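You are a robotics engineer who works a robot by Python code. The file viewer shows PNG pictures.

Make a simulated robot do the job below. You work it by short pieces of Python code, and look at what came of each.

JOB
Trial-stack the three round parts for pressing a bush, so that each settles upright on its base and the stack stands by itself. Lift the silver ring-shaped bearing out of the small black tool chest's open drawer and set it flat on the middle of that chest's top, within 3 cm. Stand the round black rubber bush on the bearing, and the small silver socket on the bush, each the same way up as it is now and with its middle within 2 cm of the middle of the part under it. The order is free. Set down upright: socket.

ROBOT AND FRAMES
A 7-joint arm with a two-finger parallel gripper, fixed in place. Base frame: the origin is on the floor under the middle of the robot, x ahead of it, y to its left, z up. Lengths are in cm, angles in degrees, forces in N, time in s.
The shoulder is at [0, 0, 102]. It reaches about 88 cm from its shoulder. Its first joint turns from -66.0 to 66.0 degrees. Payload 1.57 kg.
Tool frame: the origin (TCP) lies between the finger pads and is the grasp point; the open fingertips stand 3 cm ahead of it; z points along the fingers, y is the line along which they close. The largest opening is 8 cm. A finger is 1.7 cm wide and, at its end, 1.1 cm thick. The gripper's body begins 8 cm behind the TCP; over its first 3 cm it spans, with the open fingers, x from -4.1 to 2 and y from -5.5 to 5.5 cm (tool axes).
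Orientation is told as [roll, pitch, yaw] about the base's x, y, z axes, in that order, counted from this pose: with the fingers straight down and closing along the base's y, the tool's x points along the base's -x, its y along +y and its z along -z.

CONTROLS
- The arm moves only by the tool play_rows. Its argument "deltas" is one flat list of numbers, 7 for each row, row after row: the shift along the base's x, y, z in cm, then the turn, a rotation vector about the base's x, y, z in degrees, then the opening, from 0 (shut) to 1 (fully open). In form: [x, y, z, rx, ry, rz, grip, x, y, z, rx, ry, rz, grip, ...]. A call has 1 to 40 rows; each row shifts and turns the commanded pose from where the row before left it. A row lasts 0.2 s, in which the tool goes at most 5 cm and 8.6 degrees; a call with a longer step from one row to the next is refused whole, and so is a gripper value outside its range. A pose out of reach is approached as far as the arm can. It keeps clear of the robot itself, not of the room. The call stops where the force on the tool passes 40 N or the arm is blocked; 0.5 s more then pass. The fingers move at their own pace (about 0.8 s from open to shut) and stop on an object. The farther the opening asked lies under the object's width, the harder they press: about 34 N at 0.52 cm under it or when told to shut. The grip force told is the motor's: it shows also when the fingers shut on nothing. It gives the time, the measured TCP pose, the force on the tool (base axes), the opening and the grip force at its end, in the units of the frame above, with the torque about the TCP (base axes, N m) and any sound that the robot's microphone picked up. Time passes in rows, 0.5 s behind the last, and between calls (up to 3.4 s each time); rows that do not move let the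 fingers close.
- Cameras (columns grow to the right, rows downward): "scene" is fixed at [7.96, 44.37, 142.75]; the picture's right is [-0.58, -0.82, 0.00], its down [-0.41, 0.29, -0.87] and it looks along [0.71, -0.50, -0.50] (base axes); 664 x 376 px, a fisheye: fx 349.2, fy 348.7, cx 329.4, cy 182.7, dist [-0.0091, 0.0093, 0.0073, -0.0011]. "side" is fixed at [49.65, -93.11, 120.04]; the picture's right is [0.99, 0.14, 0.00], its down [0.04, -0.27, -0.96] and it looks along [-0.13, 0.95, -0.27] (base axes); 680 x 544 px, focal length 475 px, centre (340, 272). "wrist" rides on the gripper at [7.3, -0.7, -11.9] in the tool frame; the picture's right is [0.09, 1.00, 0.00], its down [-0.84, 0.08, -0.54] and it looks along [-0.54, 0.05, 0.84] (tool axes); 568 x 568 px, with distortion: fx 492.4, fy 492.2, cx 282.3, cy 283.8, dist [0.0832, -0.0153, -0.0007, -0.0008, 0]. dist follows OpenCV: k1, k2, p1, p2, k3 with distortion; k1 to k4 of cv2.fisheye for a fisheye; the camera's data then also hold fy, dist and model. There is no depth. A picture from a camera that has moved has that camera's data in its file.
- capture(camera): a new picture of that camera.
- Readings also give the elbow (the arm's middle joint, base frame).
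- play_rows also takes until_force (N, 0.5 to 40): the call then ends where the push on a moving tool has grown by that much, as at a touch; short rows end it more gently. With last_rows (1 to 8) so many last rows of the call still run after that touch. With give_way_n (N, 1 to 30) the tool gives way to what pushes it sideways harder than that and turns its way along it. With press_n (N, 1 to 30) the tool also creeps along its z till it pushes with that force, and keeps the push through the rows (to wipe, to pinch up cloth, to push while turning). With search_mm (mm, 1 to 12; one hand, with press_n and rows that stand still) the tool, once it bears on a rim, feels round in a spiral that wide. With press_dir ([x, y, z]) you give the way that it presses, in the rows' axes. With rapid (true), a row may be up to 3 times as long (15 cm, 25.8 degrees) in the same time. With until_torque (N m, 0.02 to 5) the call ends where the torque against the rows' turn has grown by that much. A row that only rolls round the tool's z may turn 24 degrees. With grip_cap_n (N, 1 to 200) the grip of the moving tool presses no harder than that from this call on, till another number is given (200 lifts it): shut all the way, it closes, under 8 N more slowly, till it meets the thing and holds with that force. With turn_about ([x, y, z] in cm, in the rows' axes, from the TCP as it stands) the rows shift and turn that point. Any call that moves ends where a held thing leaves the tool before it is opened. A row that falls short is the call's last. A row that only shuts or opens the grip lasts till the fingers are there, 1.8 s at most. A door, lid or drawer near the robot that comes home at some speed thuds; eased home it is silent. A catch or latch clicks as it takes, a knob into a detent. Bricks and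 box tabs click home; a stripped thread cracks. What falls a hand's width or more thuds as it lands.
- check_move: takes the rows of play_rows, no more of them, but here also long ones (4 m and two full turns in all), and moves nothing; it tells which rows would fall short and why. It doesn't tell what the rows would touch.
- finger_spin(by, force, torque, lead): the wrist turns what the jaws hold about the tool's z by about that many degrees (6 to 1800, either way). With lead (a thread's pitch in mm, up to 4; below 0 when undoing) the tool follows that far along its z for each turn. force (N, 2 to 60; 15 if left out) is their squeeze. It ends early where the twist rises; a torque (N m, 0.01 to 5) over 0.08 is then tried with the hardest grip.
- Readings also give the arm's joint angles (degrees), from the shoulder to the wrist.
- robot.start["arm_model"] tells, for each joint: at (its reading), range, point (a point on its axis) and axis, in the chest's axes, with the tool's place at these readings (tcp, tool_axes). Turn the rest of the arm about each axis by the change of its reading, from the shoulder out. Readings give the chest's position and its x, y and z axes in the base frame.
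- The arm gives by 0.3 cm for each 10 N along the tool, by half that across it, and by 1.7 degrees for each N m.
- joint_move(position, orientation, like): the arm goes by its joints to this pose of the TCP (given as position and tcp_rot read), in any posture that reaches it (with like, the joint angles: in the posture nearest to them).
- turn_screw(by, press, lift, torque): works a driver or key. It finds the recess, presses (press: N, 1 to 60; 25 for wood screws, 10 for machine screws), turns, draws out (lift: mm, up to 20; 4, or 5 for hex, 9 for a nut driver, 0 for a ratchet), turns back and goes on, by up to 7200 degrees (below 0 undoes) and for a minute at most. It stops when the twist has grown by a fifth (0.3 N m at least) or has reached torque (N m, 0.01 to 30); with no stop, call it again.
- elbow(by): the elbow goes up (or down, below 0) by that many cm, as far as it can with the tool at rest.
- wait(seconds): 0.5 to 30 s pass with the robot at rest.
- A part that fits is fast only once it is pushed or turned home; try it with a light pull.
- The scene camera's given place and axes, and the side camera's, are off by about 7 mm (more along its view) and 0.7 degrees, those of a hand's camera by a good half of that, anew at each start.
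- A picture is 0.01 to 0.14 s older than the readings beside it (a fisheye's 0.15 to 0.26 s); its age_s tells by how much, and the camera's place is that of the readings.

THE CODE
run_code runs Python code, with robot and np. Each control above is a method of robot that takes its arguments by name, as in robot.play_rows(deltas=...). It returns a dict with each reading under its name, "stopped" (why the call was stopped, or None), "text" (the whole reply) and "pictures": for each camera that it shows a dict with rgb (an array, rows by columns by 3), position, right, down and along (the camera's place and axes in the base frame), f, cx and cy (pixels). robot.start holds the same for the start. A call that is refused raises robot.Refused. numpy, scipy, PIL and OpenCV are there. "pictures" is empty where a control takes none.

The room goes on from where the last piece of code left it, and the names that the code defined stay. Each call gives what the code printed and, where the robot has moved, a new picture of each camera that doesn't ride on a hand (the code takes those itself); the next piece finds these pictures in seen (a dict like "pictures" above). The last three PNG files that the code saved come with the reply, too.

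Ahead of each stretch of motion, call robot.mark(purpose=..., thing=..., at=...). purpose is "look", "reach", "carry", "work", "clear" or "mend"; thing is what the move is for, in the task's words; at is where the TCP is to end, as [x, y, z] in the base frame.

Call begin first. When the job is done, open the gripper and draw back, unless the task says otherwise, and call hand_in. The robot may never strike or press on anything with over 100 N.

Request:
begin()

```text
The code runs in /workdir/runs/start0.
t: 0.0
position: [26.52, -17.54, 127.65]
tcp_rot: [0.0, -0.1, 0.0]
ft_force: [-0.1, 0.6, 0.5]
moment: [-0.05, 0.03, -0.04]
grip_width: 7.99
finger_force: 0.1
joint angles: [33.5, 4.4, -3.1, 72.2, 0.0, 106.5, -33.5]
elbow: [3.77, -2.77, 138.81]
chest position: [0.05, 0.02, 102.01]
chest axes: [[1.0, 0.0, 0.0], [0.0, 1.0, 0.0], [0.0, 0.0, 1.0]]
at 0 s; pictures: scene, side
```

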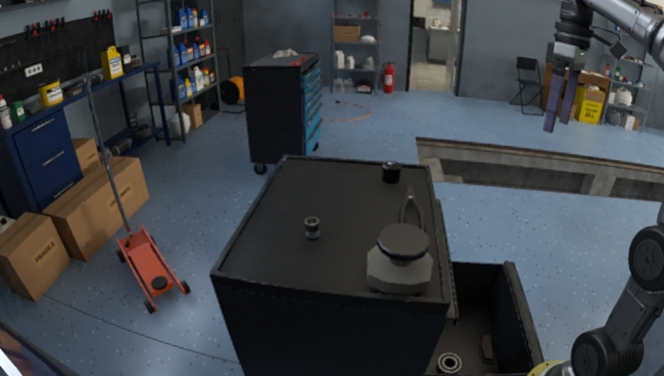

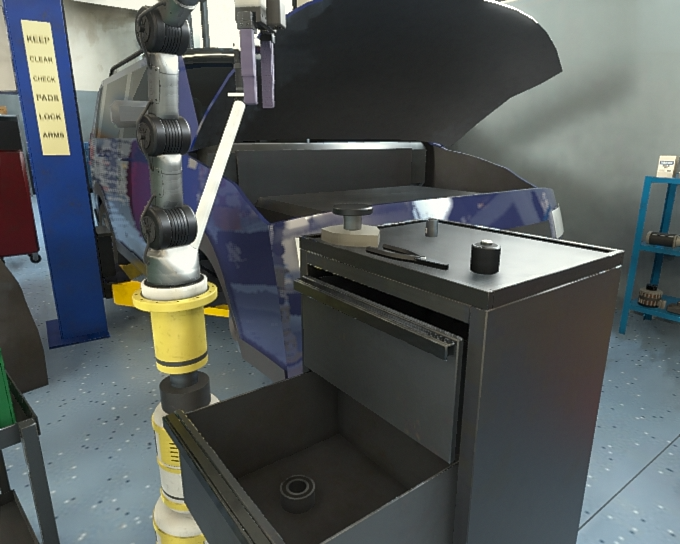

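```python
import cv2
from PIL import Image
print(robot.start.keys())
print(robot.start['text'])
print(robot.start['arm_model'])
P={}
for c in ['scene','side','wrist']:
    r=robot.capture(camera=c)
    p=r['pictures'][c]; P[c]=p
    print(c,{k:v for k,v in p.items() if k!='rgb'})
def up(p,name,box=None,s=3):
    im=p['rgb']
    if box: im=im[box[1]:box[3],box[0]:box[2]]
    Image.fromarray(cv2.resize(im,None,fx=s,fy=s,interpolation=cv2.INTER_CUBIC)).save(name)
up(P['scene'],'a.png',(190,130,570,376),4)
up(P['side'],'b.png',(150,180,650,544),3)
up(P['wrist'],'c.png',None,2)
```

```text
dict_keys(['stopped', 'text', 't', 'position', 'tcp_rot', 'ft_force', 'moment', 'grip_width', 'finger_force', 'joint angles', 'elbow', 'chest position', 'chest axes', 'pictures', 'arm_model'])
t: 0.0
position: [26.52, -17.54, 127.65]
tcp_rot: [0.0, -0.1, 0.0]
ft_force: [-0.1, 0.6, 0.5]
moment: [-0.05, 0.03, -0.04]
grip_width: 7.99
finger_force: 0.1
joint angles: [33.5, 4.4, -3.1, 72.2, 0.0, 106.5, -33.5]
elbow: [3.77, -2.77, 138.81]
chest position: [0.05, 0.02, 102.01]
chest axes: [[1.0, 0.0, 0.0], [0.0, 1.0, 0.0], [0.0, 0.0, 1.0]]
{'at': [33.47, 4.4, -3.07, 72.19, 0.01, 106.46, -33.47], 'range': [[-64.0, 64.0], [-84.0, 118.0], [-26.0, 95.0], [2.0, 147.0], [-164.0, 164.0], [-115.0, 115.0], [-172.0, 172.0]], 'point': [[0.0, 0.0, -11.8], [0.0, 0.0, 0.0], [1.18, -0.78, 18.43], [3.93, -2.6, 36.83], [10.69, -7.06, 42.22], [26.48, -17.51, 47.82], [26.48, -17.51, 41.22]], 'axis': [[0.0, 0.0, -1.0], [0.5514, 0.8342, 0.0], [0.5514, 0.8342, 0.0], [0.5514, 0.8342, 0.0], [0.7999, -0.5288, 0.2837], [0.5514, 0.8342, 0.0002], [0.0004, 0.0001, -1.0]], 'slides': [False, False, False, False, False, False, False], 'tcp': [26.49, -17.5, 25.72], 'tool_axes': [[-1.0, -0.0001, -0.0004], [-0.0001, 1.0, 0.0001], [0.0004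, 0.0001, -1.0]]}
scene {'position': array([  7.96,  44.37, 142.75]), 'right': array([-0.5772, -0.8166,  0.    ]), 'down': array([-0.4086,  0.2889, -0.8658]), 'along': array([ 0.707 , -0.4997, -0.5004]), 'f': 349.2, 'cx': 329.4, 'cy': 182.7, 'fy': 348.7, 'dist': array([-0.0091,  0.0093,  0.0073, -0.0011]), 'model': 'fisheye', 'age_s': 0.223}
side {'position': array([ 49.65, -93.11, 120.04]), 'right': array([0.9905, 0.1378, 0.    ]), 'down': array([ 0.0373, -0.268 , -0.9627]), 'along': array([-0.1327,  0.9535, -0.2705]), 'f': 475.3, 'cx': 340.0, 'cy': 272.0, 'age_s': 0.13}
wrist {'position': array([ 19.08, -18.24, 139.58]), 'right': array([-9.370e-02,  9.956e-01,  6.000e-04]), 'down': array([0.8367, 0.0784, 0.5421]), 'along': array([ 0.5397,  0.0513, -0.8403]), 'f': 492.4, 'cx': 282.3, 'cy': 283.8, 'fy': 492.2, 'dist': array([ 0.0832, -0.0153, -0.0007, -0.0008,  0.    ]), 'model': 'radial', 'age_s': 0.116}
at 0 s; pictures: a.png, b.png, c.png
```

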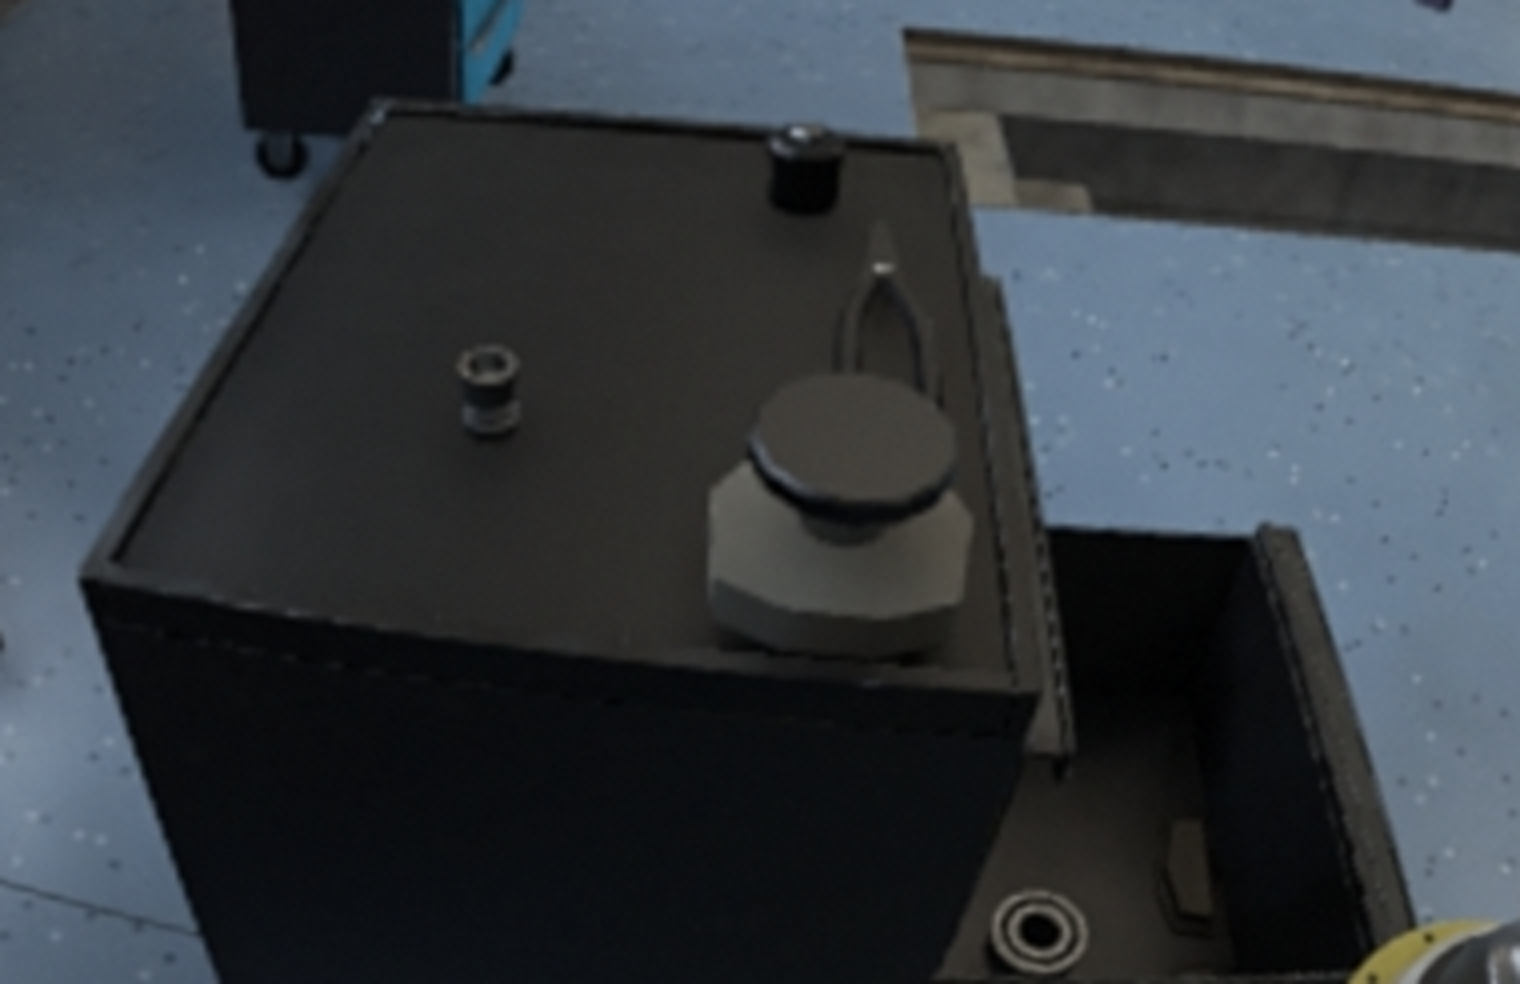

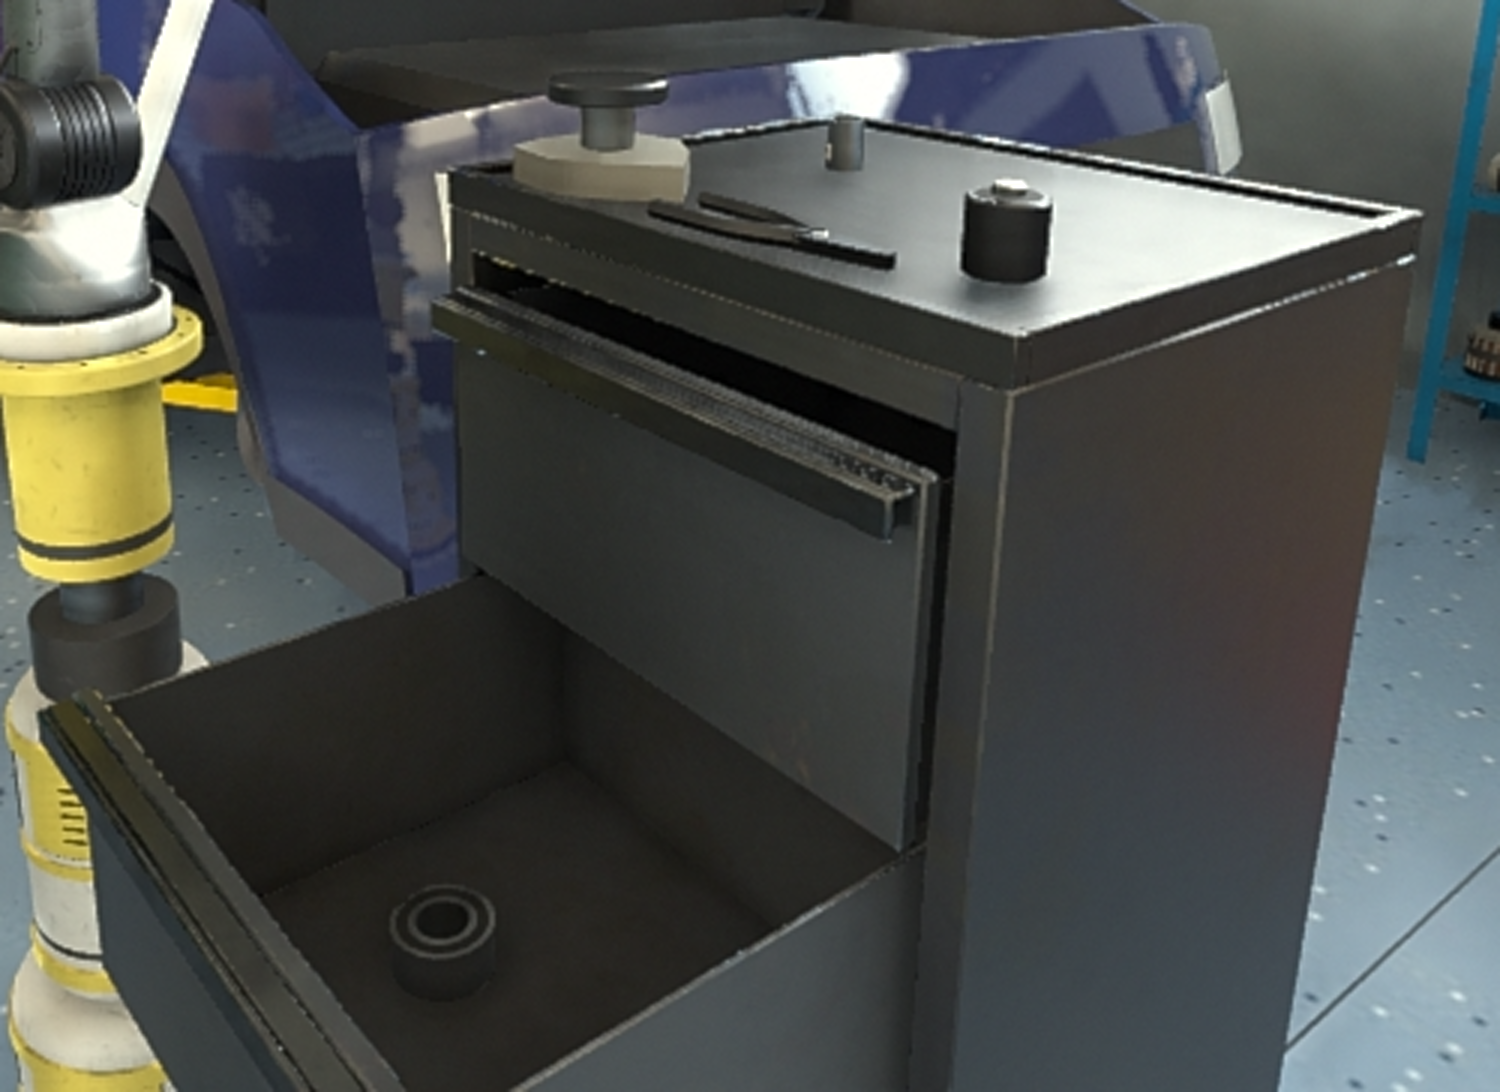

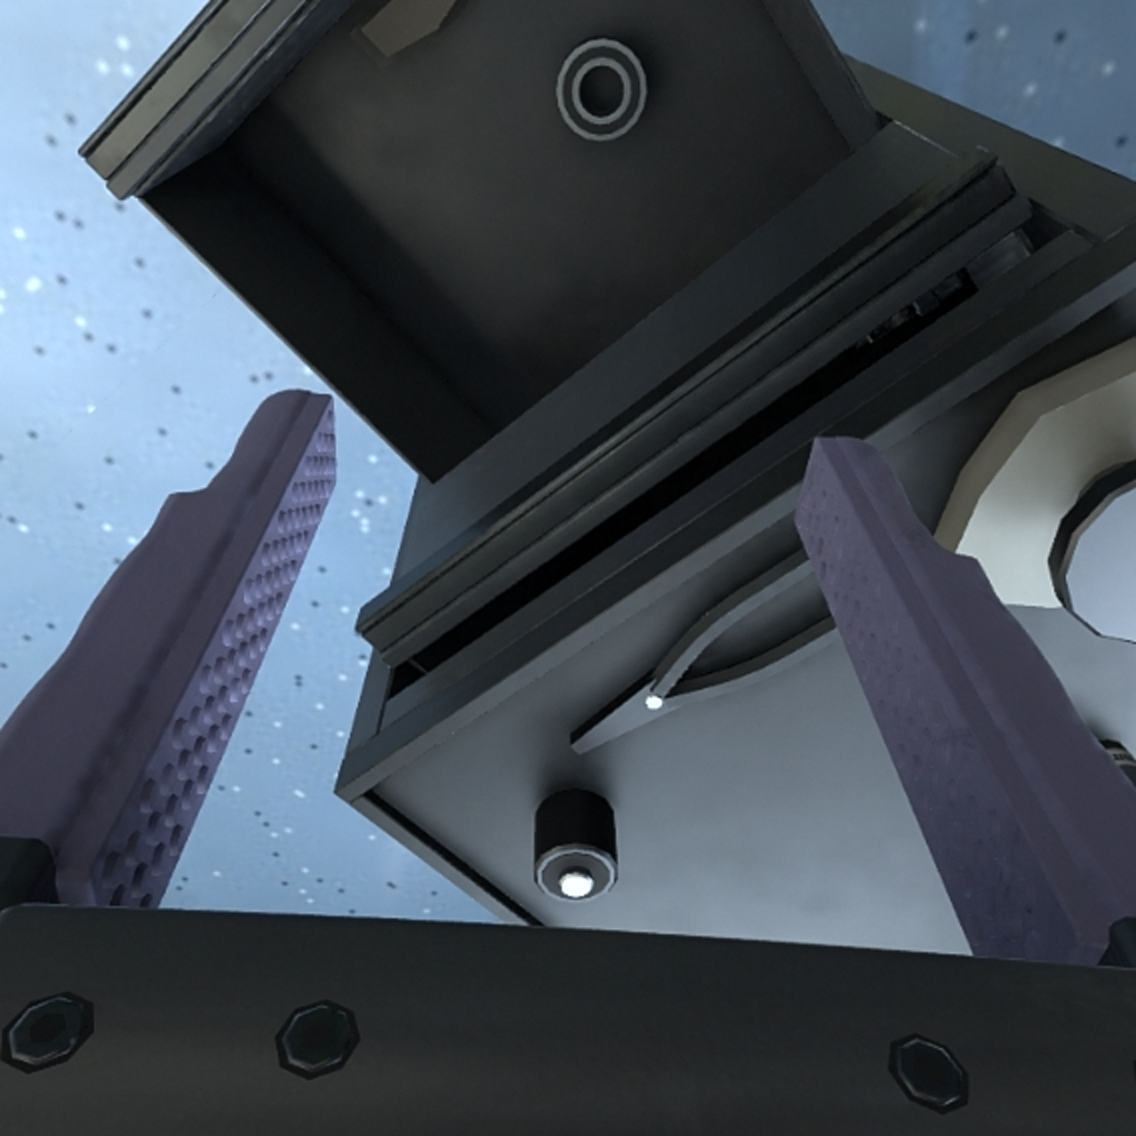

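```python
def ray(p,u,v):
    K=np.array([[p['f'],0,p['cx']],[0,p.get('fy',p['f']),p['cy']],[0,0,1.]])
    pt=np.array([[[u,v]]],float)
    if p.get('model')=='fisheye': x,y=cv2.fisheye.undistortPoints(pt,K,np.array(p['dist'],float))[0,0]
    elif 'dist' in p: x,y=cv2.undistortPoints(pt,K,np.array(p['dist'],float))[0,0]
    else: x,y=(u-p['cx'])/p['f'],(v-p['cy'])/p['f']
    d=x*p['right']+y*p['down']+p['along']
    return np.array(p['position'],float),d/np.linalg.norm(d)
def proj(p,X):
    X=np.atleast_2d(np.array(X,float))-p['position']
    c=np.stack([X@p['right'],X@p['down'],X@p['along']],1)
    K=np.array([[p['f'],0,p['cx']],[0,p.get('fy',p['f']),p['cy']],[0,0,1.]])
    if p.get('model')=='fisheye': return cv2.fisheye.projectPoints(c[None],np.zeros(3),np.zeros(3),K,np.array(p['dist'],float))[0][0]
    return cv2.projectPoints(c,np.zeros(3),np.zeros(3),K,np.array(p.get('dist',np.zeros(5)),float))[0][:,0]
def tri(obs):
    A=np.zeros((3,3));b=np.zeros(3);R=[]
    for p,u,v in obs:
        o,d=ray(p,u,v);M=np.eye(3)-np.outer(d,d);A+=M;b+=M@o;R.append((o,d))
    X=np.linalg.solve(A,b)
    return X.round(2),[round(float(np.linalg.norm(np.cross(X-o,d))),2) for o,d in R]
def onz(p,u,v,z):
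    o,d=ray(p,u,v);return (o+d*(z-o[2])/d[2]).round(2)
# crop -> px
sc=lambda x,y:(P['scene'],190+(x+.5)/4-.5,130+(y+.5)/4-.5)
sd=lambda x,y:(P['side'],150+(x+.5)/3-.5,180+(y+.5)/3-.5)
wr=lambda x,y:(P['wrist'],(x+.5)/2-.5,(y+.5)/2-.5)
print('bearing top',tri([sc(1038,930),sd(443,918),wr(601,89)]),tri([sc(1038,930),sd(443,918)]))
print('bush top',tri([sc(800,133),sd(1010,184),wr(576,884)]),tri([sc(800,133),sd(1010,184)]))
print('socket top',tri([sc(488,364),sd(846,118)]))
print('pliers rivet',tri([sc(882,268),sd(820,233),wr(654,702)]))
print('corner front right',tri([sc(957,143),sd(1020,337),wr(337,793)]))
print('corner back right',tri([sc(372,100),sd(1422,212)]))
print('corner front left',tri([sc(1038,692),sd(450,172)]))
print('corner back left',tri([sc(82,577),sd(850,113)]))
print('drawer front right',tri([sc(1298,530),wr(80,152)]))
up(P['scene'],'a.png',(290,150,430,250),10)
up(P['side'],'b.png',(400,200,520,290),12)
up(P['side'],'c.png',(260,455,340,525),14)
```

```text
bearing top (array([ 29.67, -14.05,  52.02]), [0.55, 0.3, 0.39]) (array([ 29.48, -13.82,  51.98]), [0.37, 0.37])
bush top (array([ 62.97, -13.34, 103.44]), [0.15, 0.25, 0.25]) (array([ 62.98, -13.09, 103.54]), [0.13, 0.13])
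socket top (array([ 55.3 ,  15.31, 102.35]), [0.24, 0.24])
pliers rivet (array([ 52.73, -10.37,  99.7 ]), [0.16, 0.24, 0.09])
corner front right (array([ 61.45, -27.4 ,  99.23]), [0.25, 0.26, 0.2])
corner back right (array([91.19,  2.41, 99.21]), [0.19, 0.19])
corner front left (array([26.29,  7.52, 99.06]), [0.39, 0.39])
corner back left (array([56.48, 37.19, 98.92]), [0.73, 0.73])
drawer front right (array([ 34.57, -48.43,  69.3 ]), [0.51, 0.51])
at 0 s; pictures: a.png, b.png, c.png
```

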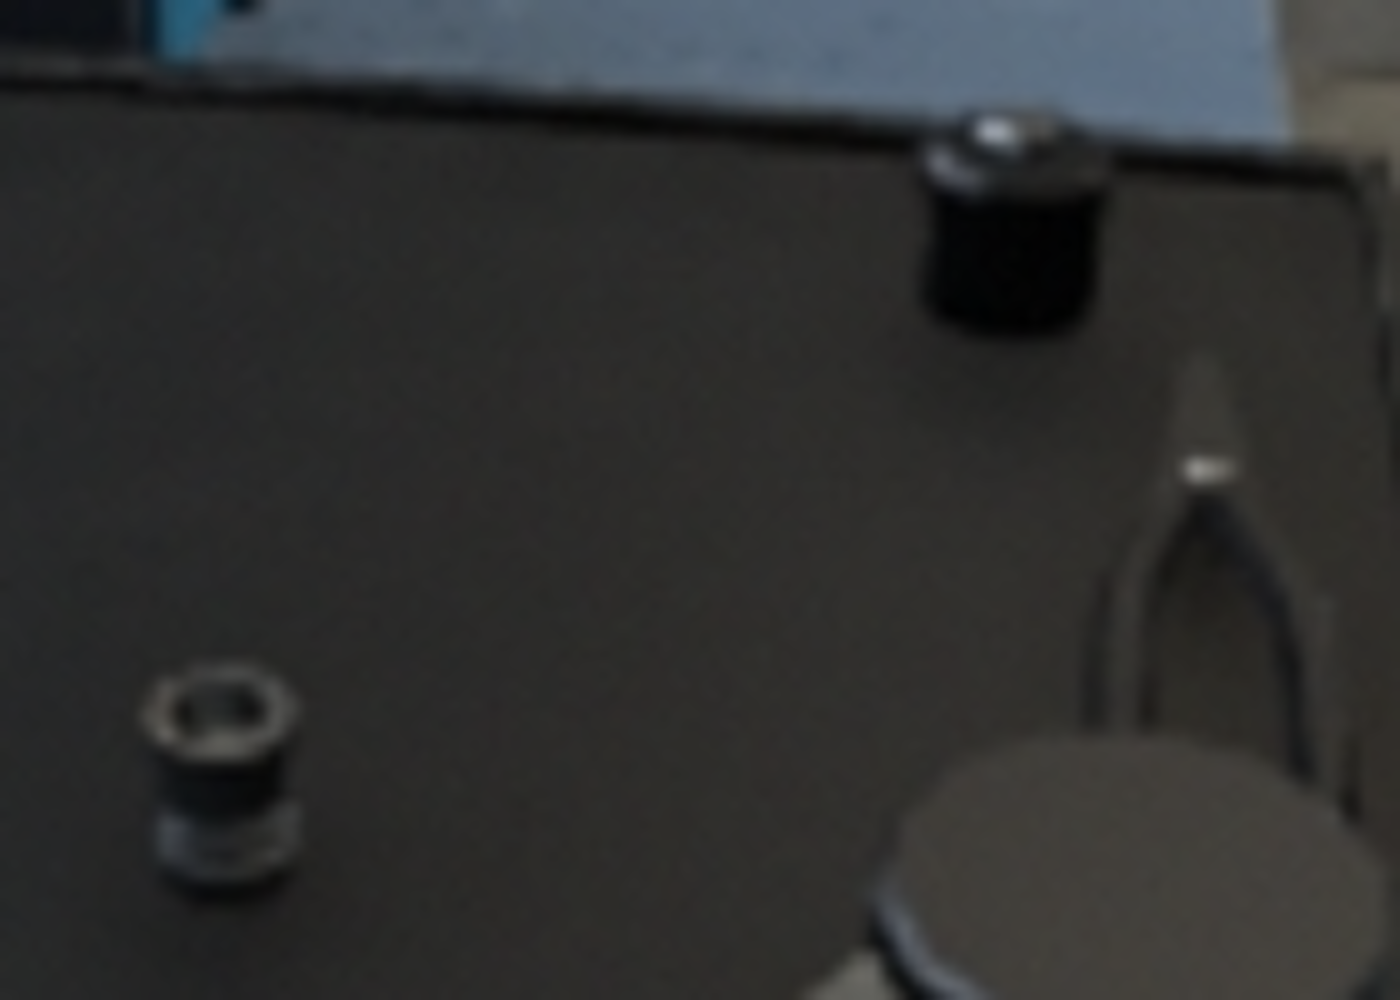

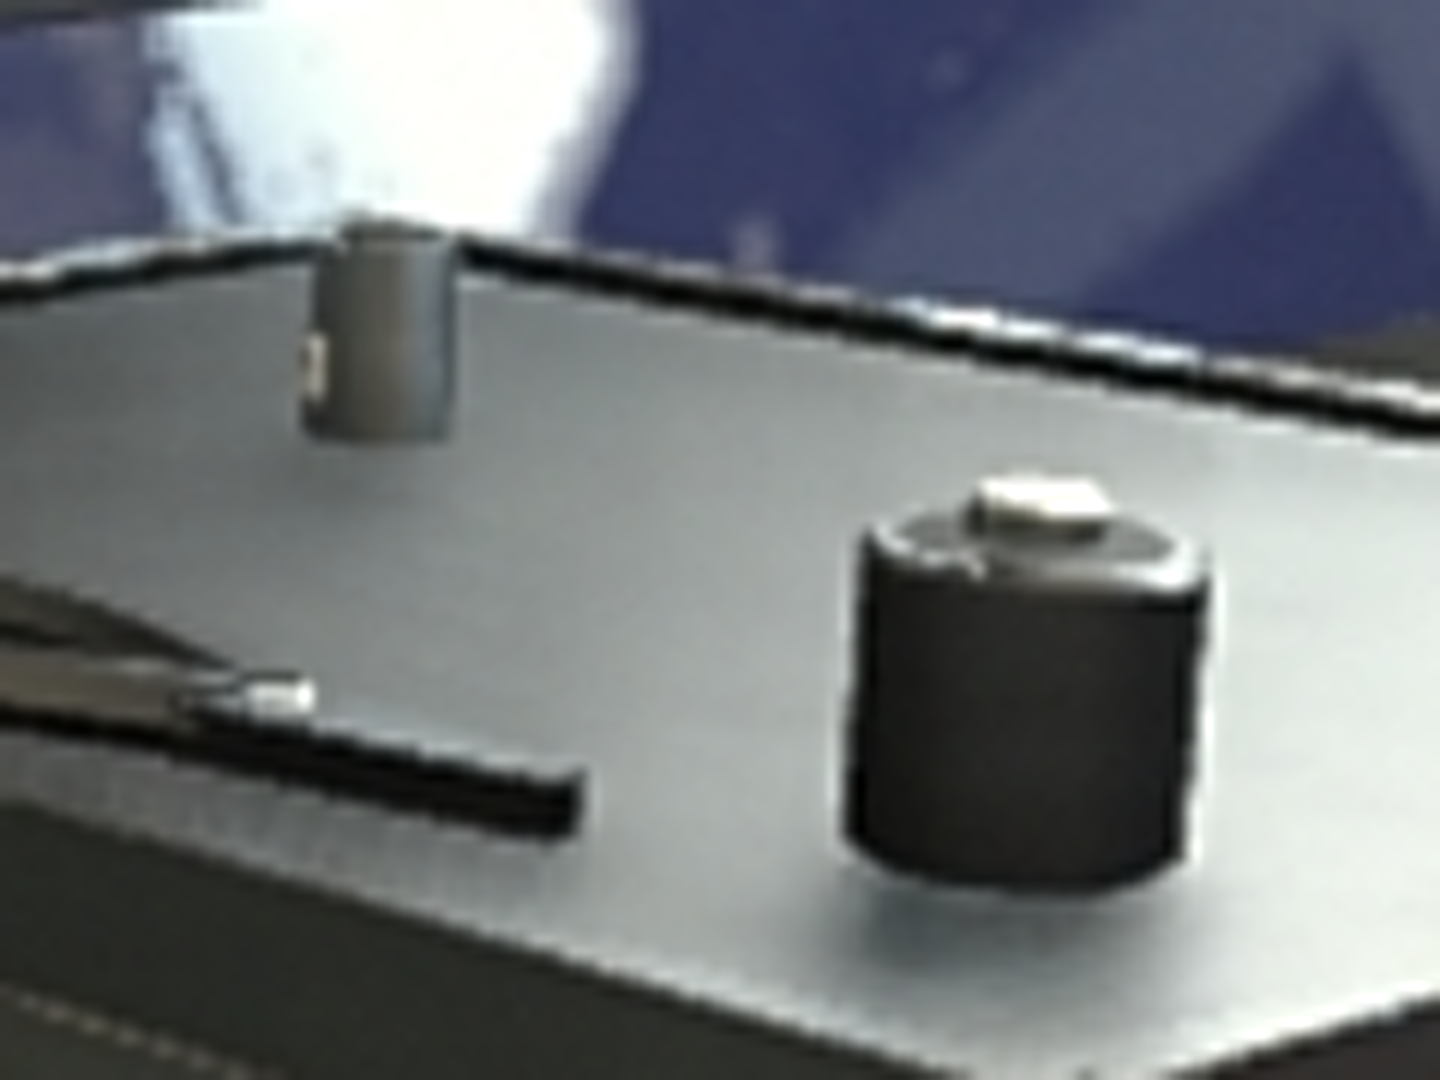

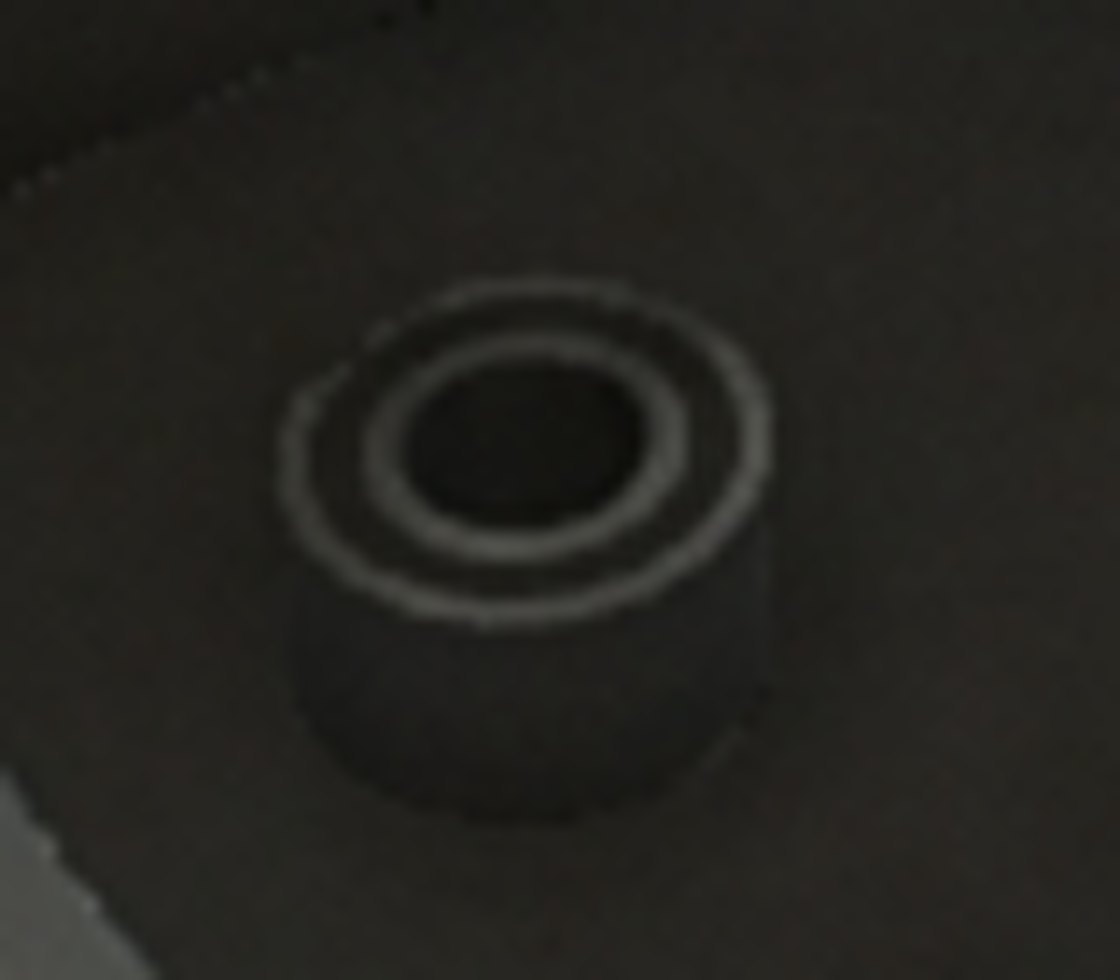

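```python
FL=np.array([26.29,7.52,0]);ea=np.array([1,-1,0])/2**.5;en=np.array([1,1,0])/2**.5
def ch(X): X=np.array(X)-FL; return np.array([X@ea,X@en,X[2]]).round(1)
def gam(p,name,box,s,g=0.55):
    im=p['rgb'][box[1]:box[3],box[0]:box[2]].astype(float)/255
    im=(im**g*255).astype(np.uint8)
    Image.fromarray(cv2.resize(im,None,fx=s,fy=s,interpolation=cv2.INTER_CUBIC)).save(name)
for n,o in [('handle R',[sc(1000,281),sd(888,497),wr(357,625)]),('handle L',[sc(1075,752),sd(434,298),wr(994,155)]),('drawer front R inner',[sc(1262,524),wr(122,198)])]:
    X,e=tri(o);print(n,X,e,ch(X))
for n,o in [('L wall front',sd(110,700)),('L wall back',sd(480,573)),('R wall back',sd(912,850)),('R wall',sd(520,1088)),('low handle L',sd(42,712)),('wr R wall back',wr(432,483)),('wr R wall front',wr(135,195)),('wr L wall back',wr(878,118))]:
    X=onz(*o,69);print(n,X,ch(X))
print('bearing',ch([29.67,-14.05,52]))
print('other thing',tri([sc(1208,920),wr(455,5)]), onz(*wr(390,56),49.5),ch(onz(*wr(390,56),49.5)))
print('mount top',tri([sc(853,437),sd(608,80)]))
p=P['wrist']
from scipy.spatial.transform import Rotation as Rot
R0=np.diag([-1.,1,-1])
def Rt(rot): return Rot.from_euler('xyz',rot,degrees=True).as_matrix()@R0
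pos=np.array(robot.start['position']);R=Rt(robot.start['tcp_rot'])
for c in P:
    print(c,proj(P[c],[pos+R@np.array([x,y,3]) for y in(-4,4) for x in (.85,-.85)]).round(1).tolist())
gam(P['scene'],'a.png',(500,0,664,150),8)
gam(P['side'],'b.png',(110,0,330,130),6)
gam(P['wrist'],'c.png',(100,170,480,330),4,0.8)
```

```text
handle R [ 55.84 -27.56  90.73] [0.3, 0.34, 0.07] [45.7 -3.9 90.7]
handle L [26.12  2.09 90.91] [0.61, 0.43, 0.22] [ 3.7 -4.  90.9]
drawer front R inner [ 37.06 -46.09  69.69] [0.48, 0.48] [ 45.5 -30.3  69.7]
L wall front [  9.09 -16.98  69.  ] [  5.2 -29.5  69. ]
L wall back [29.23  3.37 69.  ] [ 5.  -0.9 69. ]
R wall back [ 58.9  -24.88  69.  ] [46.   0.1 69. ]
R wall [ 40.48 -43.44  69.  ] [ 46.1 -26.   69. ]
low handle L [  5.43 -18.87  69.  ] [  3.9 -33.4  69. ]
wr R wall back [ 57.28 -25.37  69.  ] [45.2 -1.3 69. ]
wr R wall front [ 37.44 -45.45  69.  ] [ 45.3 -29.6  69. ]
wr L wall back [28.01  3.   69.  ] [ 4.4 -2.  69. ]
bearing [ 17.6 -12.9  52. ]
other thing (array([ 23.11, -26.41,  49.28]), [2.59, 2.59]) [ 29.65 -31.26  49.5 ] [ 29.8 -25.   49.5]
mount top (array([ 37.93,   8.23, 105.84]), [0.33, 0.33])
scene [[562.7, 126.0], [555.0, 122.9], [548.7, 133.7], [540.2, 130.2]]
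side [[246.0, 106.0], [257.1, 105.9], [261.9, 109.2], [272.0, 109.1]]
wrist [[160.4, 195.5], [162.6, 242.3], [405.1, 216.9], [393.8, 261.3]]
at 0 s; pictures: a.png, b.png, c.png
```

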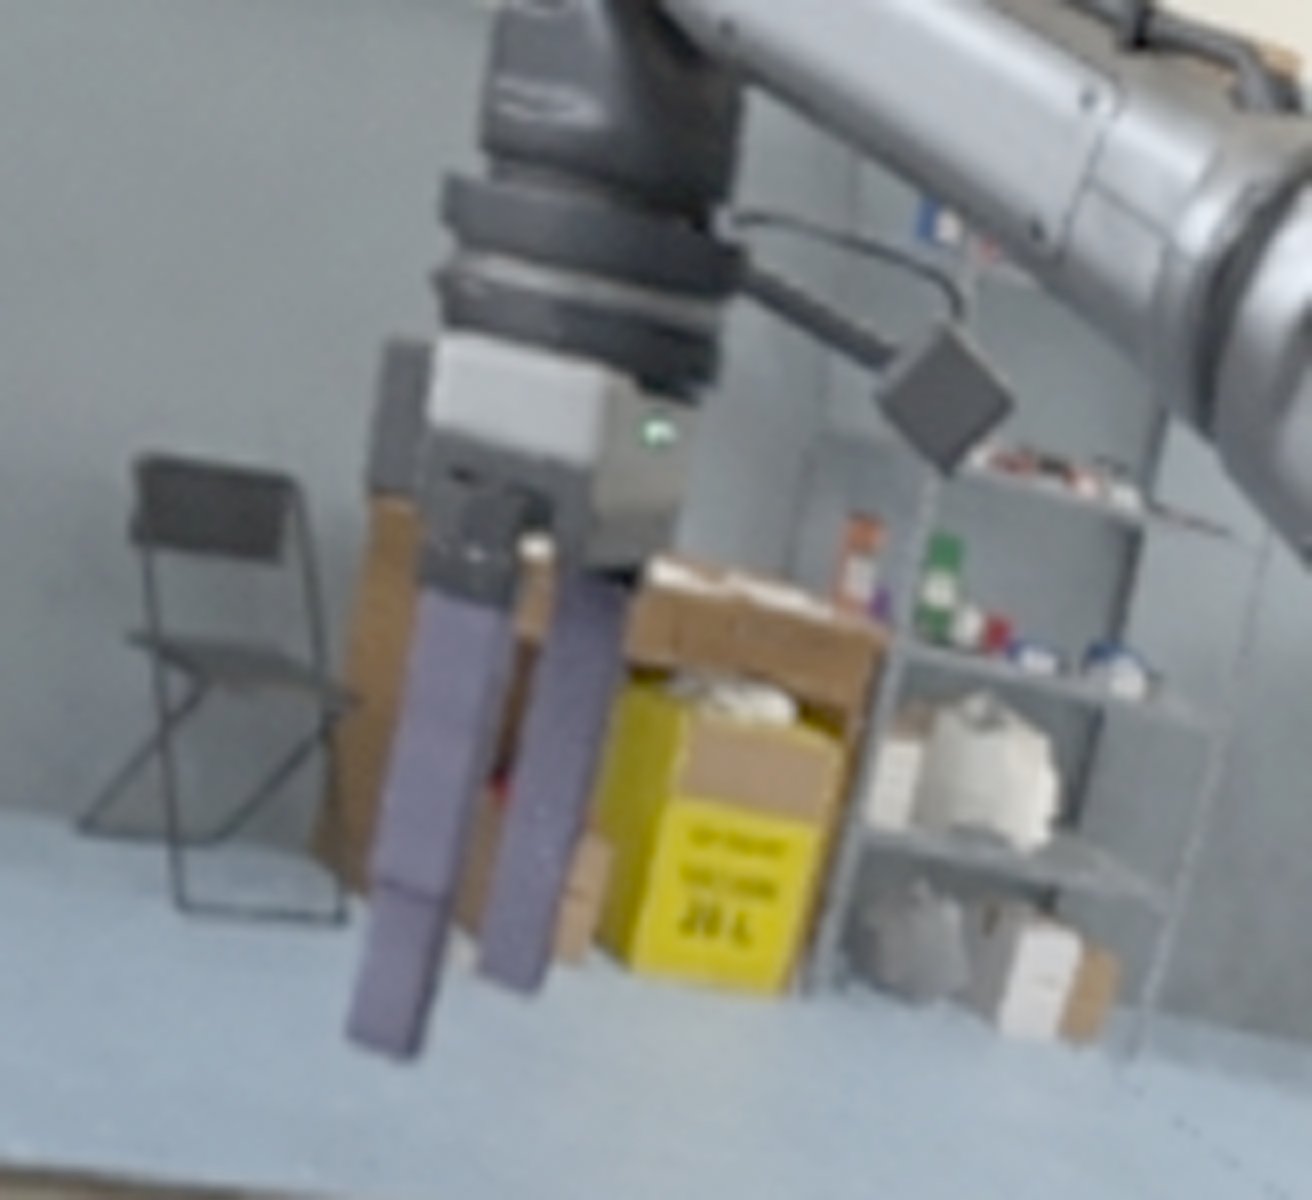

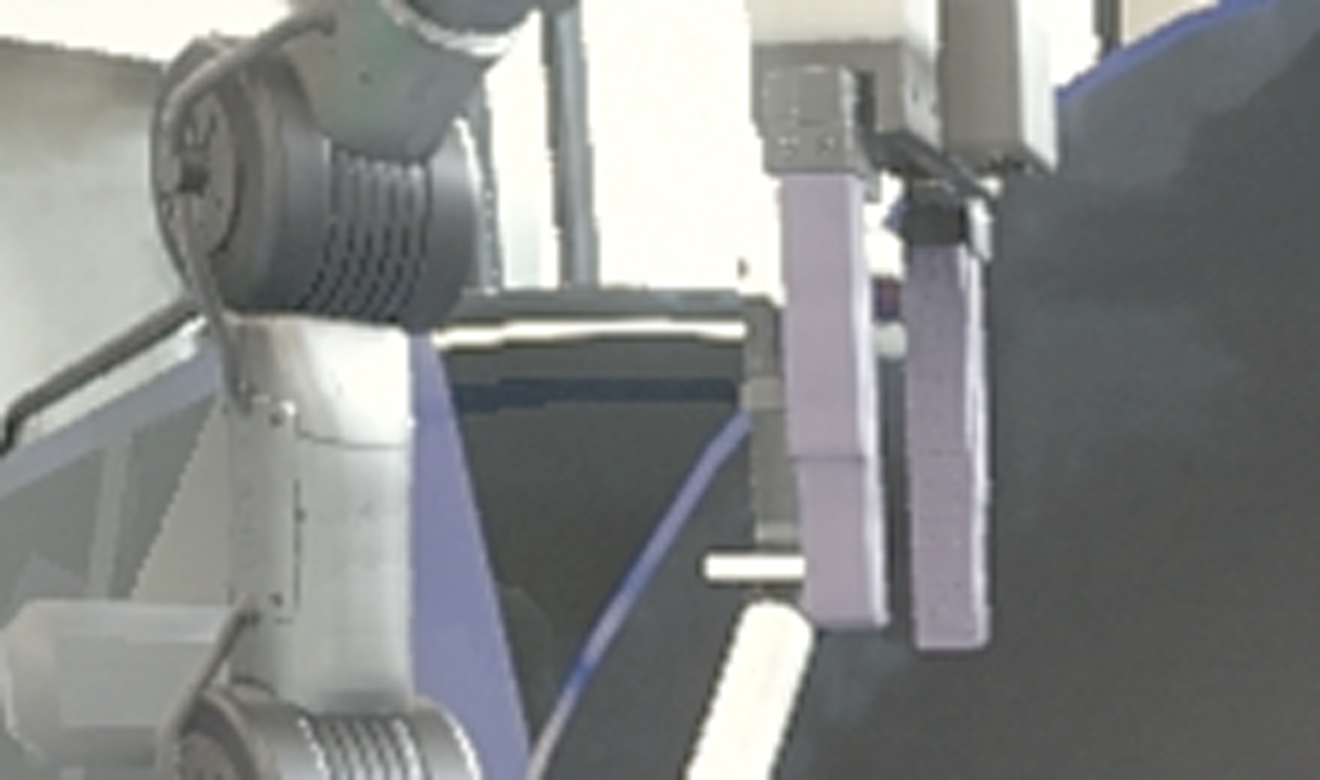

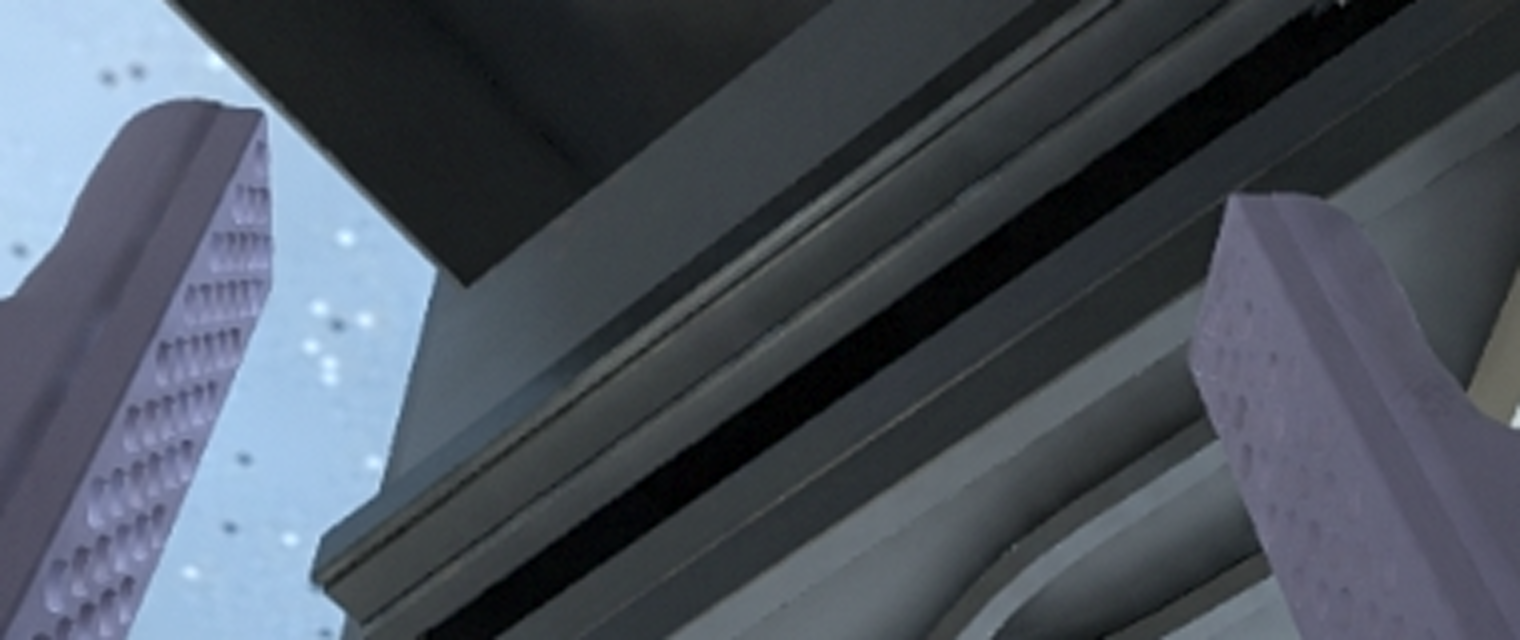

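```python
AM=robot.start['arm_model']
def fk(q):
    T=np.eye(4);pts=[];axs=[]
    for i in range(7):
        p_=np.array(AM['point'][i]);a=np.array(AM['axis'][i])
        pts.append(T[:3,:3]@p_+T[:3,3]);axs.append(T[:3,:3]@a)
        R_=Rot.from_rotvec(a*np.radians(q[i]-AM['at'][i])).as_matrix()
        M=np.eye(4);M[:3,:3]=R_;M[:3,3]=p_-R_@p_;T=T@M
    pts.append(T[:3,:3]@np.array(AM['tcp'])+T[:3,3])
    return np.array(pts)+[0,0,102],np.array(axs)
from scipy.interpolate import CubicSpline, PchipInterpolator
cmd={'p':np.array(robot.start['position'],float),'R':Rot.from_euler('xyz',robot.start['tcp_rot'],degrees=True),'g':1.0}
def path(wps,rot=None,g=None,n=None,v=3.5,rfrac=(0,1),gfrac=(0,1)):
    """smooth path via waypoints; returns rows, end state"""
    W=np.array([cmd['p']]+[np.array(w,float) for w in wps])
    s=np.r_[0,np.cumsum(np.linalg.norm(np.diff(W,axis=0),axis=1))]
    f=PchipInterpolator(s,W)
    ss=np.linspace(0,s[-1],400);pp=f(ss);L=np.r_[0,np.cumsum(np.linalg.norm(np.diff(pp,axis=0),axis=1))]
    if n is None: n=max(3,int(np.ceil(L[-1]/v))+2)
    w=np.minimum(np.minimum(np.arange(n)+1,n-np.arange(n))/3,1);t=np.r_[0,np.cumsum(w)/w.sum()]
    pts=f(np.interp(t*L[-1],L,ss))
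    R1=cmd['R'] if rot is None else Rot.from_euler('xyz',rot,degrees=True)
    rv=(R1*cmd['R'].inv()).as_rotvec(degrees=True)
    tr=np.clip((t-rfrac[0])/(rfrac[1]-rfrac[0]),0,1)
    g1=cmd['g'] if g is None else g
    tg=np.clip((t-gfrac[0])/(gfrac[1]-gfrac[0]),0,1)
    rows=[list(pts[i+1]-pts[i])+list(rv*(tr[i+1]-tr[i]))+[float(np.clip(cmd['g']+(g1-cmd['g'])*tg[i+1],0,1))] for i in range(n)]
    return np.array(rows),{'p':pts[-1],'R':R1,'g':g1}
def flat(r): return [float(x) for x in np.array(r).ravel()]
rows,end=path([[27.3,-16.2,90],[29.0,-14.8,72]],[0,0,40],rfrac=(0,.5))
print(len(rows),np.abs(rows).max(0))
r=robot.check_move(deltas=flat(rows)+[.7,.7,-20,0,0,0,1]);print(r)
# posture family at grasp
from scipy.optimize import least_squares
for z in (72,52.5):
  for j3 in (-20,0,30,60,90):
    def res(x):
        pts,_=fk([x[0],x[1],j3,x[2],0,x[3],0]);return np.r_[pts[-1]-[29.7,-14.05,z],(pts[-1]-pts[5])[:2]]
    x=least_squares(res,[25,60,100,0]).x
    pts,ax=fk([x[0],x[1],j3,x[2],0,x[3],0])
    print(z,j3,x.round(0),'j3',ch(pts[2]),'elbow',ch(pts[3]),'j5',ch(pts[4]),'wrist',ch(pts[5]))
```

```text
18 [3.98495784e-01 3.03018716e-01 3.48860678e+00 4.36332311e-03
 1.19881317e-02 4.99999871e+00 1.00000000e+00]
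{'stopped': None, 'text': 'every row is in reach', 'every row is in reach': '', 'pictures': {}}
72 -20 [ 25.  61. 140.  -1.] j3 [  1.9 -18.5 111. ] elbow [ 15.3 -13.7 123.2] j5 [ 17.9 -12.8 113.8] wrist [ 17.7 -12.8  94.1]
72 0 [ 25.  51. 130.  -1.] j3 [  0.2 -19.1 113.7] elbow [ 15.4 -13.7 123.2] j5 [ 17.9 -12.7 113.8] wrist [ 17.7 -12.8  94.1]
72 30 [ 25.  34. 112.   4.] j3 [ -3.6 -20.4 117.3] elbow [ 13.2 -14.4 122.9] j5 [ 16.5 -13.3 113.8] wrist [ 17.7 -12.8  94.1]
72 60 [25. 15. 92. 13.] j3 [ -8.7 -22.3 119.8] elbow [  8.8 -16.  121.7] j5 [ 13.4 -14.3 113.3] wrist [ 17.7 -12.8  94.1]
72 90 [25. -4. 67. 26.] j3 [-14.5 -24.3 120.4] elbow [  3.1 -18.1 118.8] j5 [  9.4 -15.8 111.8] wrist [ 17.7 -12.8  94.1]
52.5 -20 [ 25.  93. 120. -14.] j3 [  4.1 -17.7 100.9] elbow [ 21.5 -11.5 103.5] j5 [ 22.1 -11.3  93.8] wrist [ 17.7 -12.8  74.6]
52.5 0 [ 25.  83. 111. -14.] j3 [  4.  -17.7 104.2] elbow [ 21.6 -11.4 103.5] j5 [ 22.1 -11.2  93.8] wrist [ 17.7 -12.8  74.6]
52.5 30 [ 25.  68.  92. -10.] j3 [  2.8 -18.1 109. ] elbow [ 19.7 -12.1 103.7] j5 [ 20.9 -11.7  94.1] wrist [ 17.7 -12.8  74.6]
52.5 60 [25. 52. 69. -1.] j3 [  0.5 -19.  113.3] elbow [ 15.6 -13.6 103.7] j5 [ 18.1 -12.7  94.3] wrist [ 17.7 -12.8  74.6]
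52.5 90 [25. 39. 39. 12.] j3 [ -2.3 -20.  116.3] elbow [  9.5 -15.8 102.5] j5 [ 13.9 -14.2  93.9] wrist [ 17.7 -12.8  74.6]
at 0 s; pictures: scene, side
```

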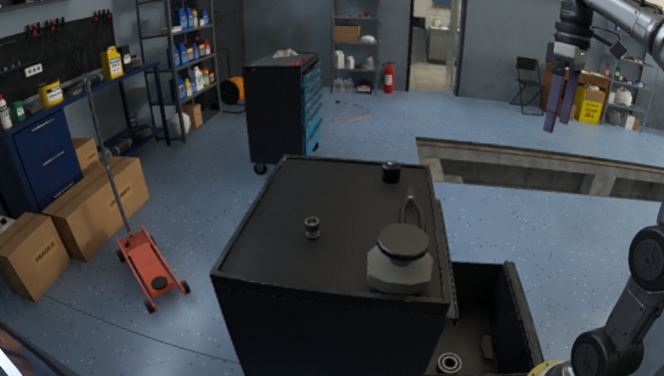

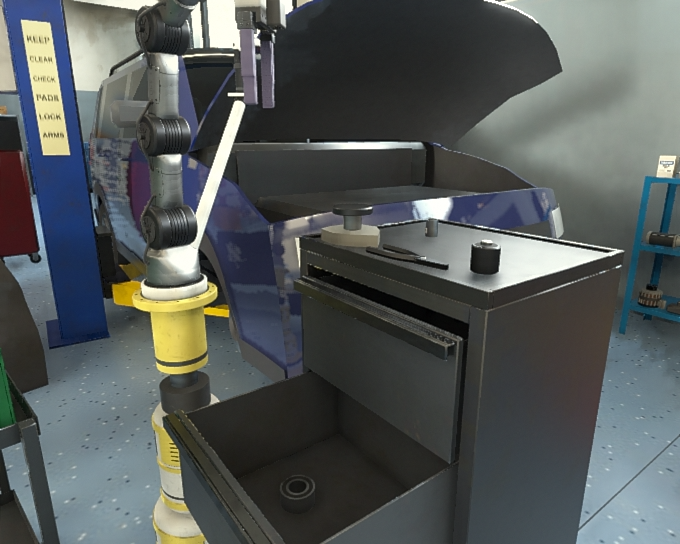

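```python
LOG=[]
def play(rows,end,**k):
    r=robot.play_rows(deltas=flat(rows),**k)
    print(r['text'])
    cmd.update(end)
    if r['stopped']:
        print('STOPPED',r['stopped']);cmd['p']=np.array(r['position'],float)
    LOG.append(r)
    return r
def wcap(): return robot.capture(camera='wrist')['pictures']['wrist']
rows,end=path([[28.0,-15.8,90],[29.5,-14.2,66]],[0,0,40],rfrac=(0,.5))
robot.mark(purpose='reach',thing='silver ring-shaped bearing',at=[29.7,-14.05,52.3])
r1=play(rows,end)
W1=wcap();gam(W1,'c.png',(0,0,568,568),2,0.8)
print(r1['pictures'].keys())
```

```text
t: 4.5
position: [29.56, -14.22, 66.01]
tcp_rot: [0.1, 0.1, 39.9]
ft_force: [-0.7, -0.4, 0.7]
moment: [0.0, 0.04, -0.01]
grip_width: 7.99
finger_force: 0.1
joint angles: [25.6, 32.1, 51.2, 93.7, -3.6, 3.1, -61.8]
elbow: [25.61, -12.34, 116.97]
joints allow a turn about the tool's z of: [360.0, -270.0]
chest position: [0.05, 0.02, 102.01]
chest axes: [[1.0, 0.0, 0.0], [0.0, 1.0, 0.0], [0.0, 0.0, 1.0]]
dict_keys([])
at 4 s; pictures: scene, side, c.png
```

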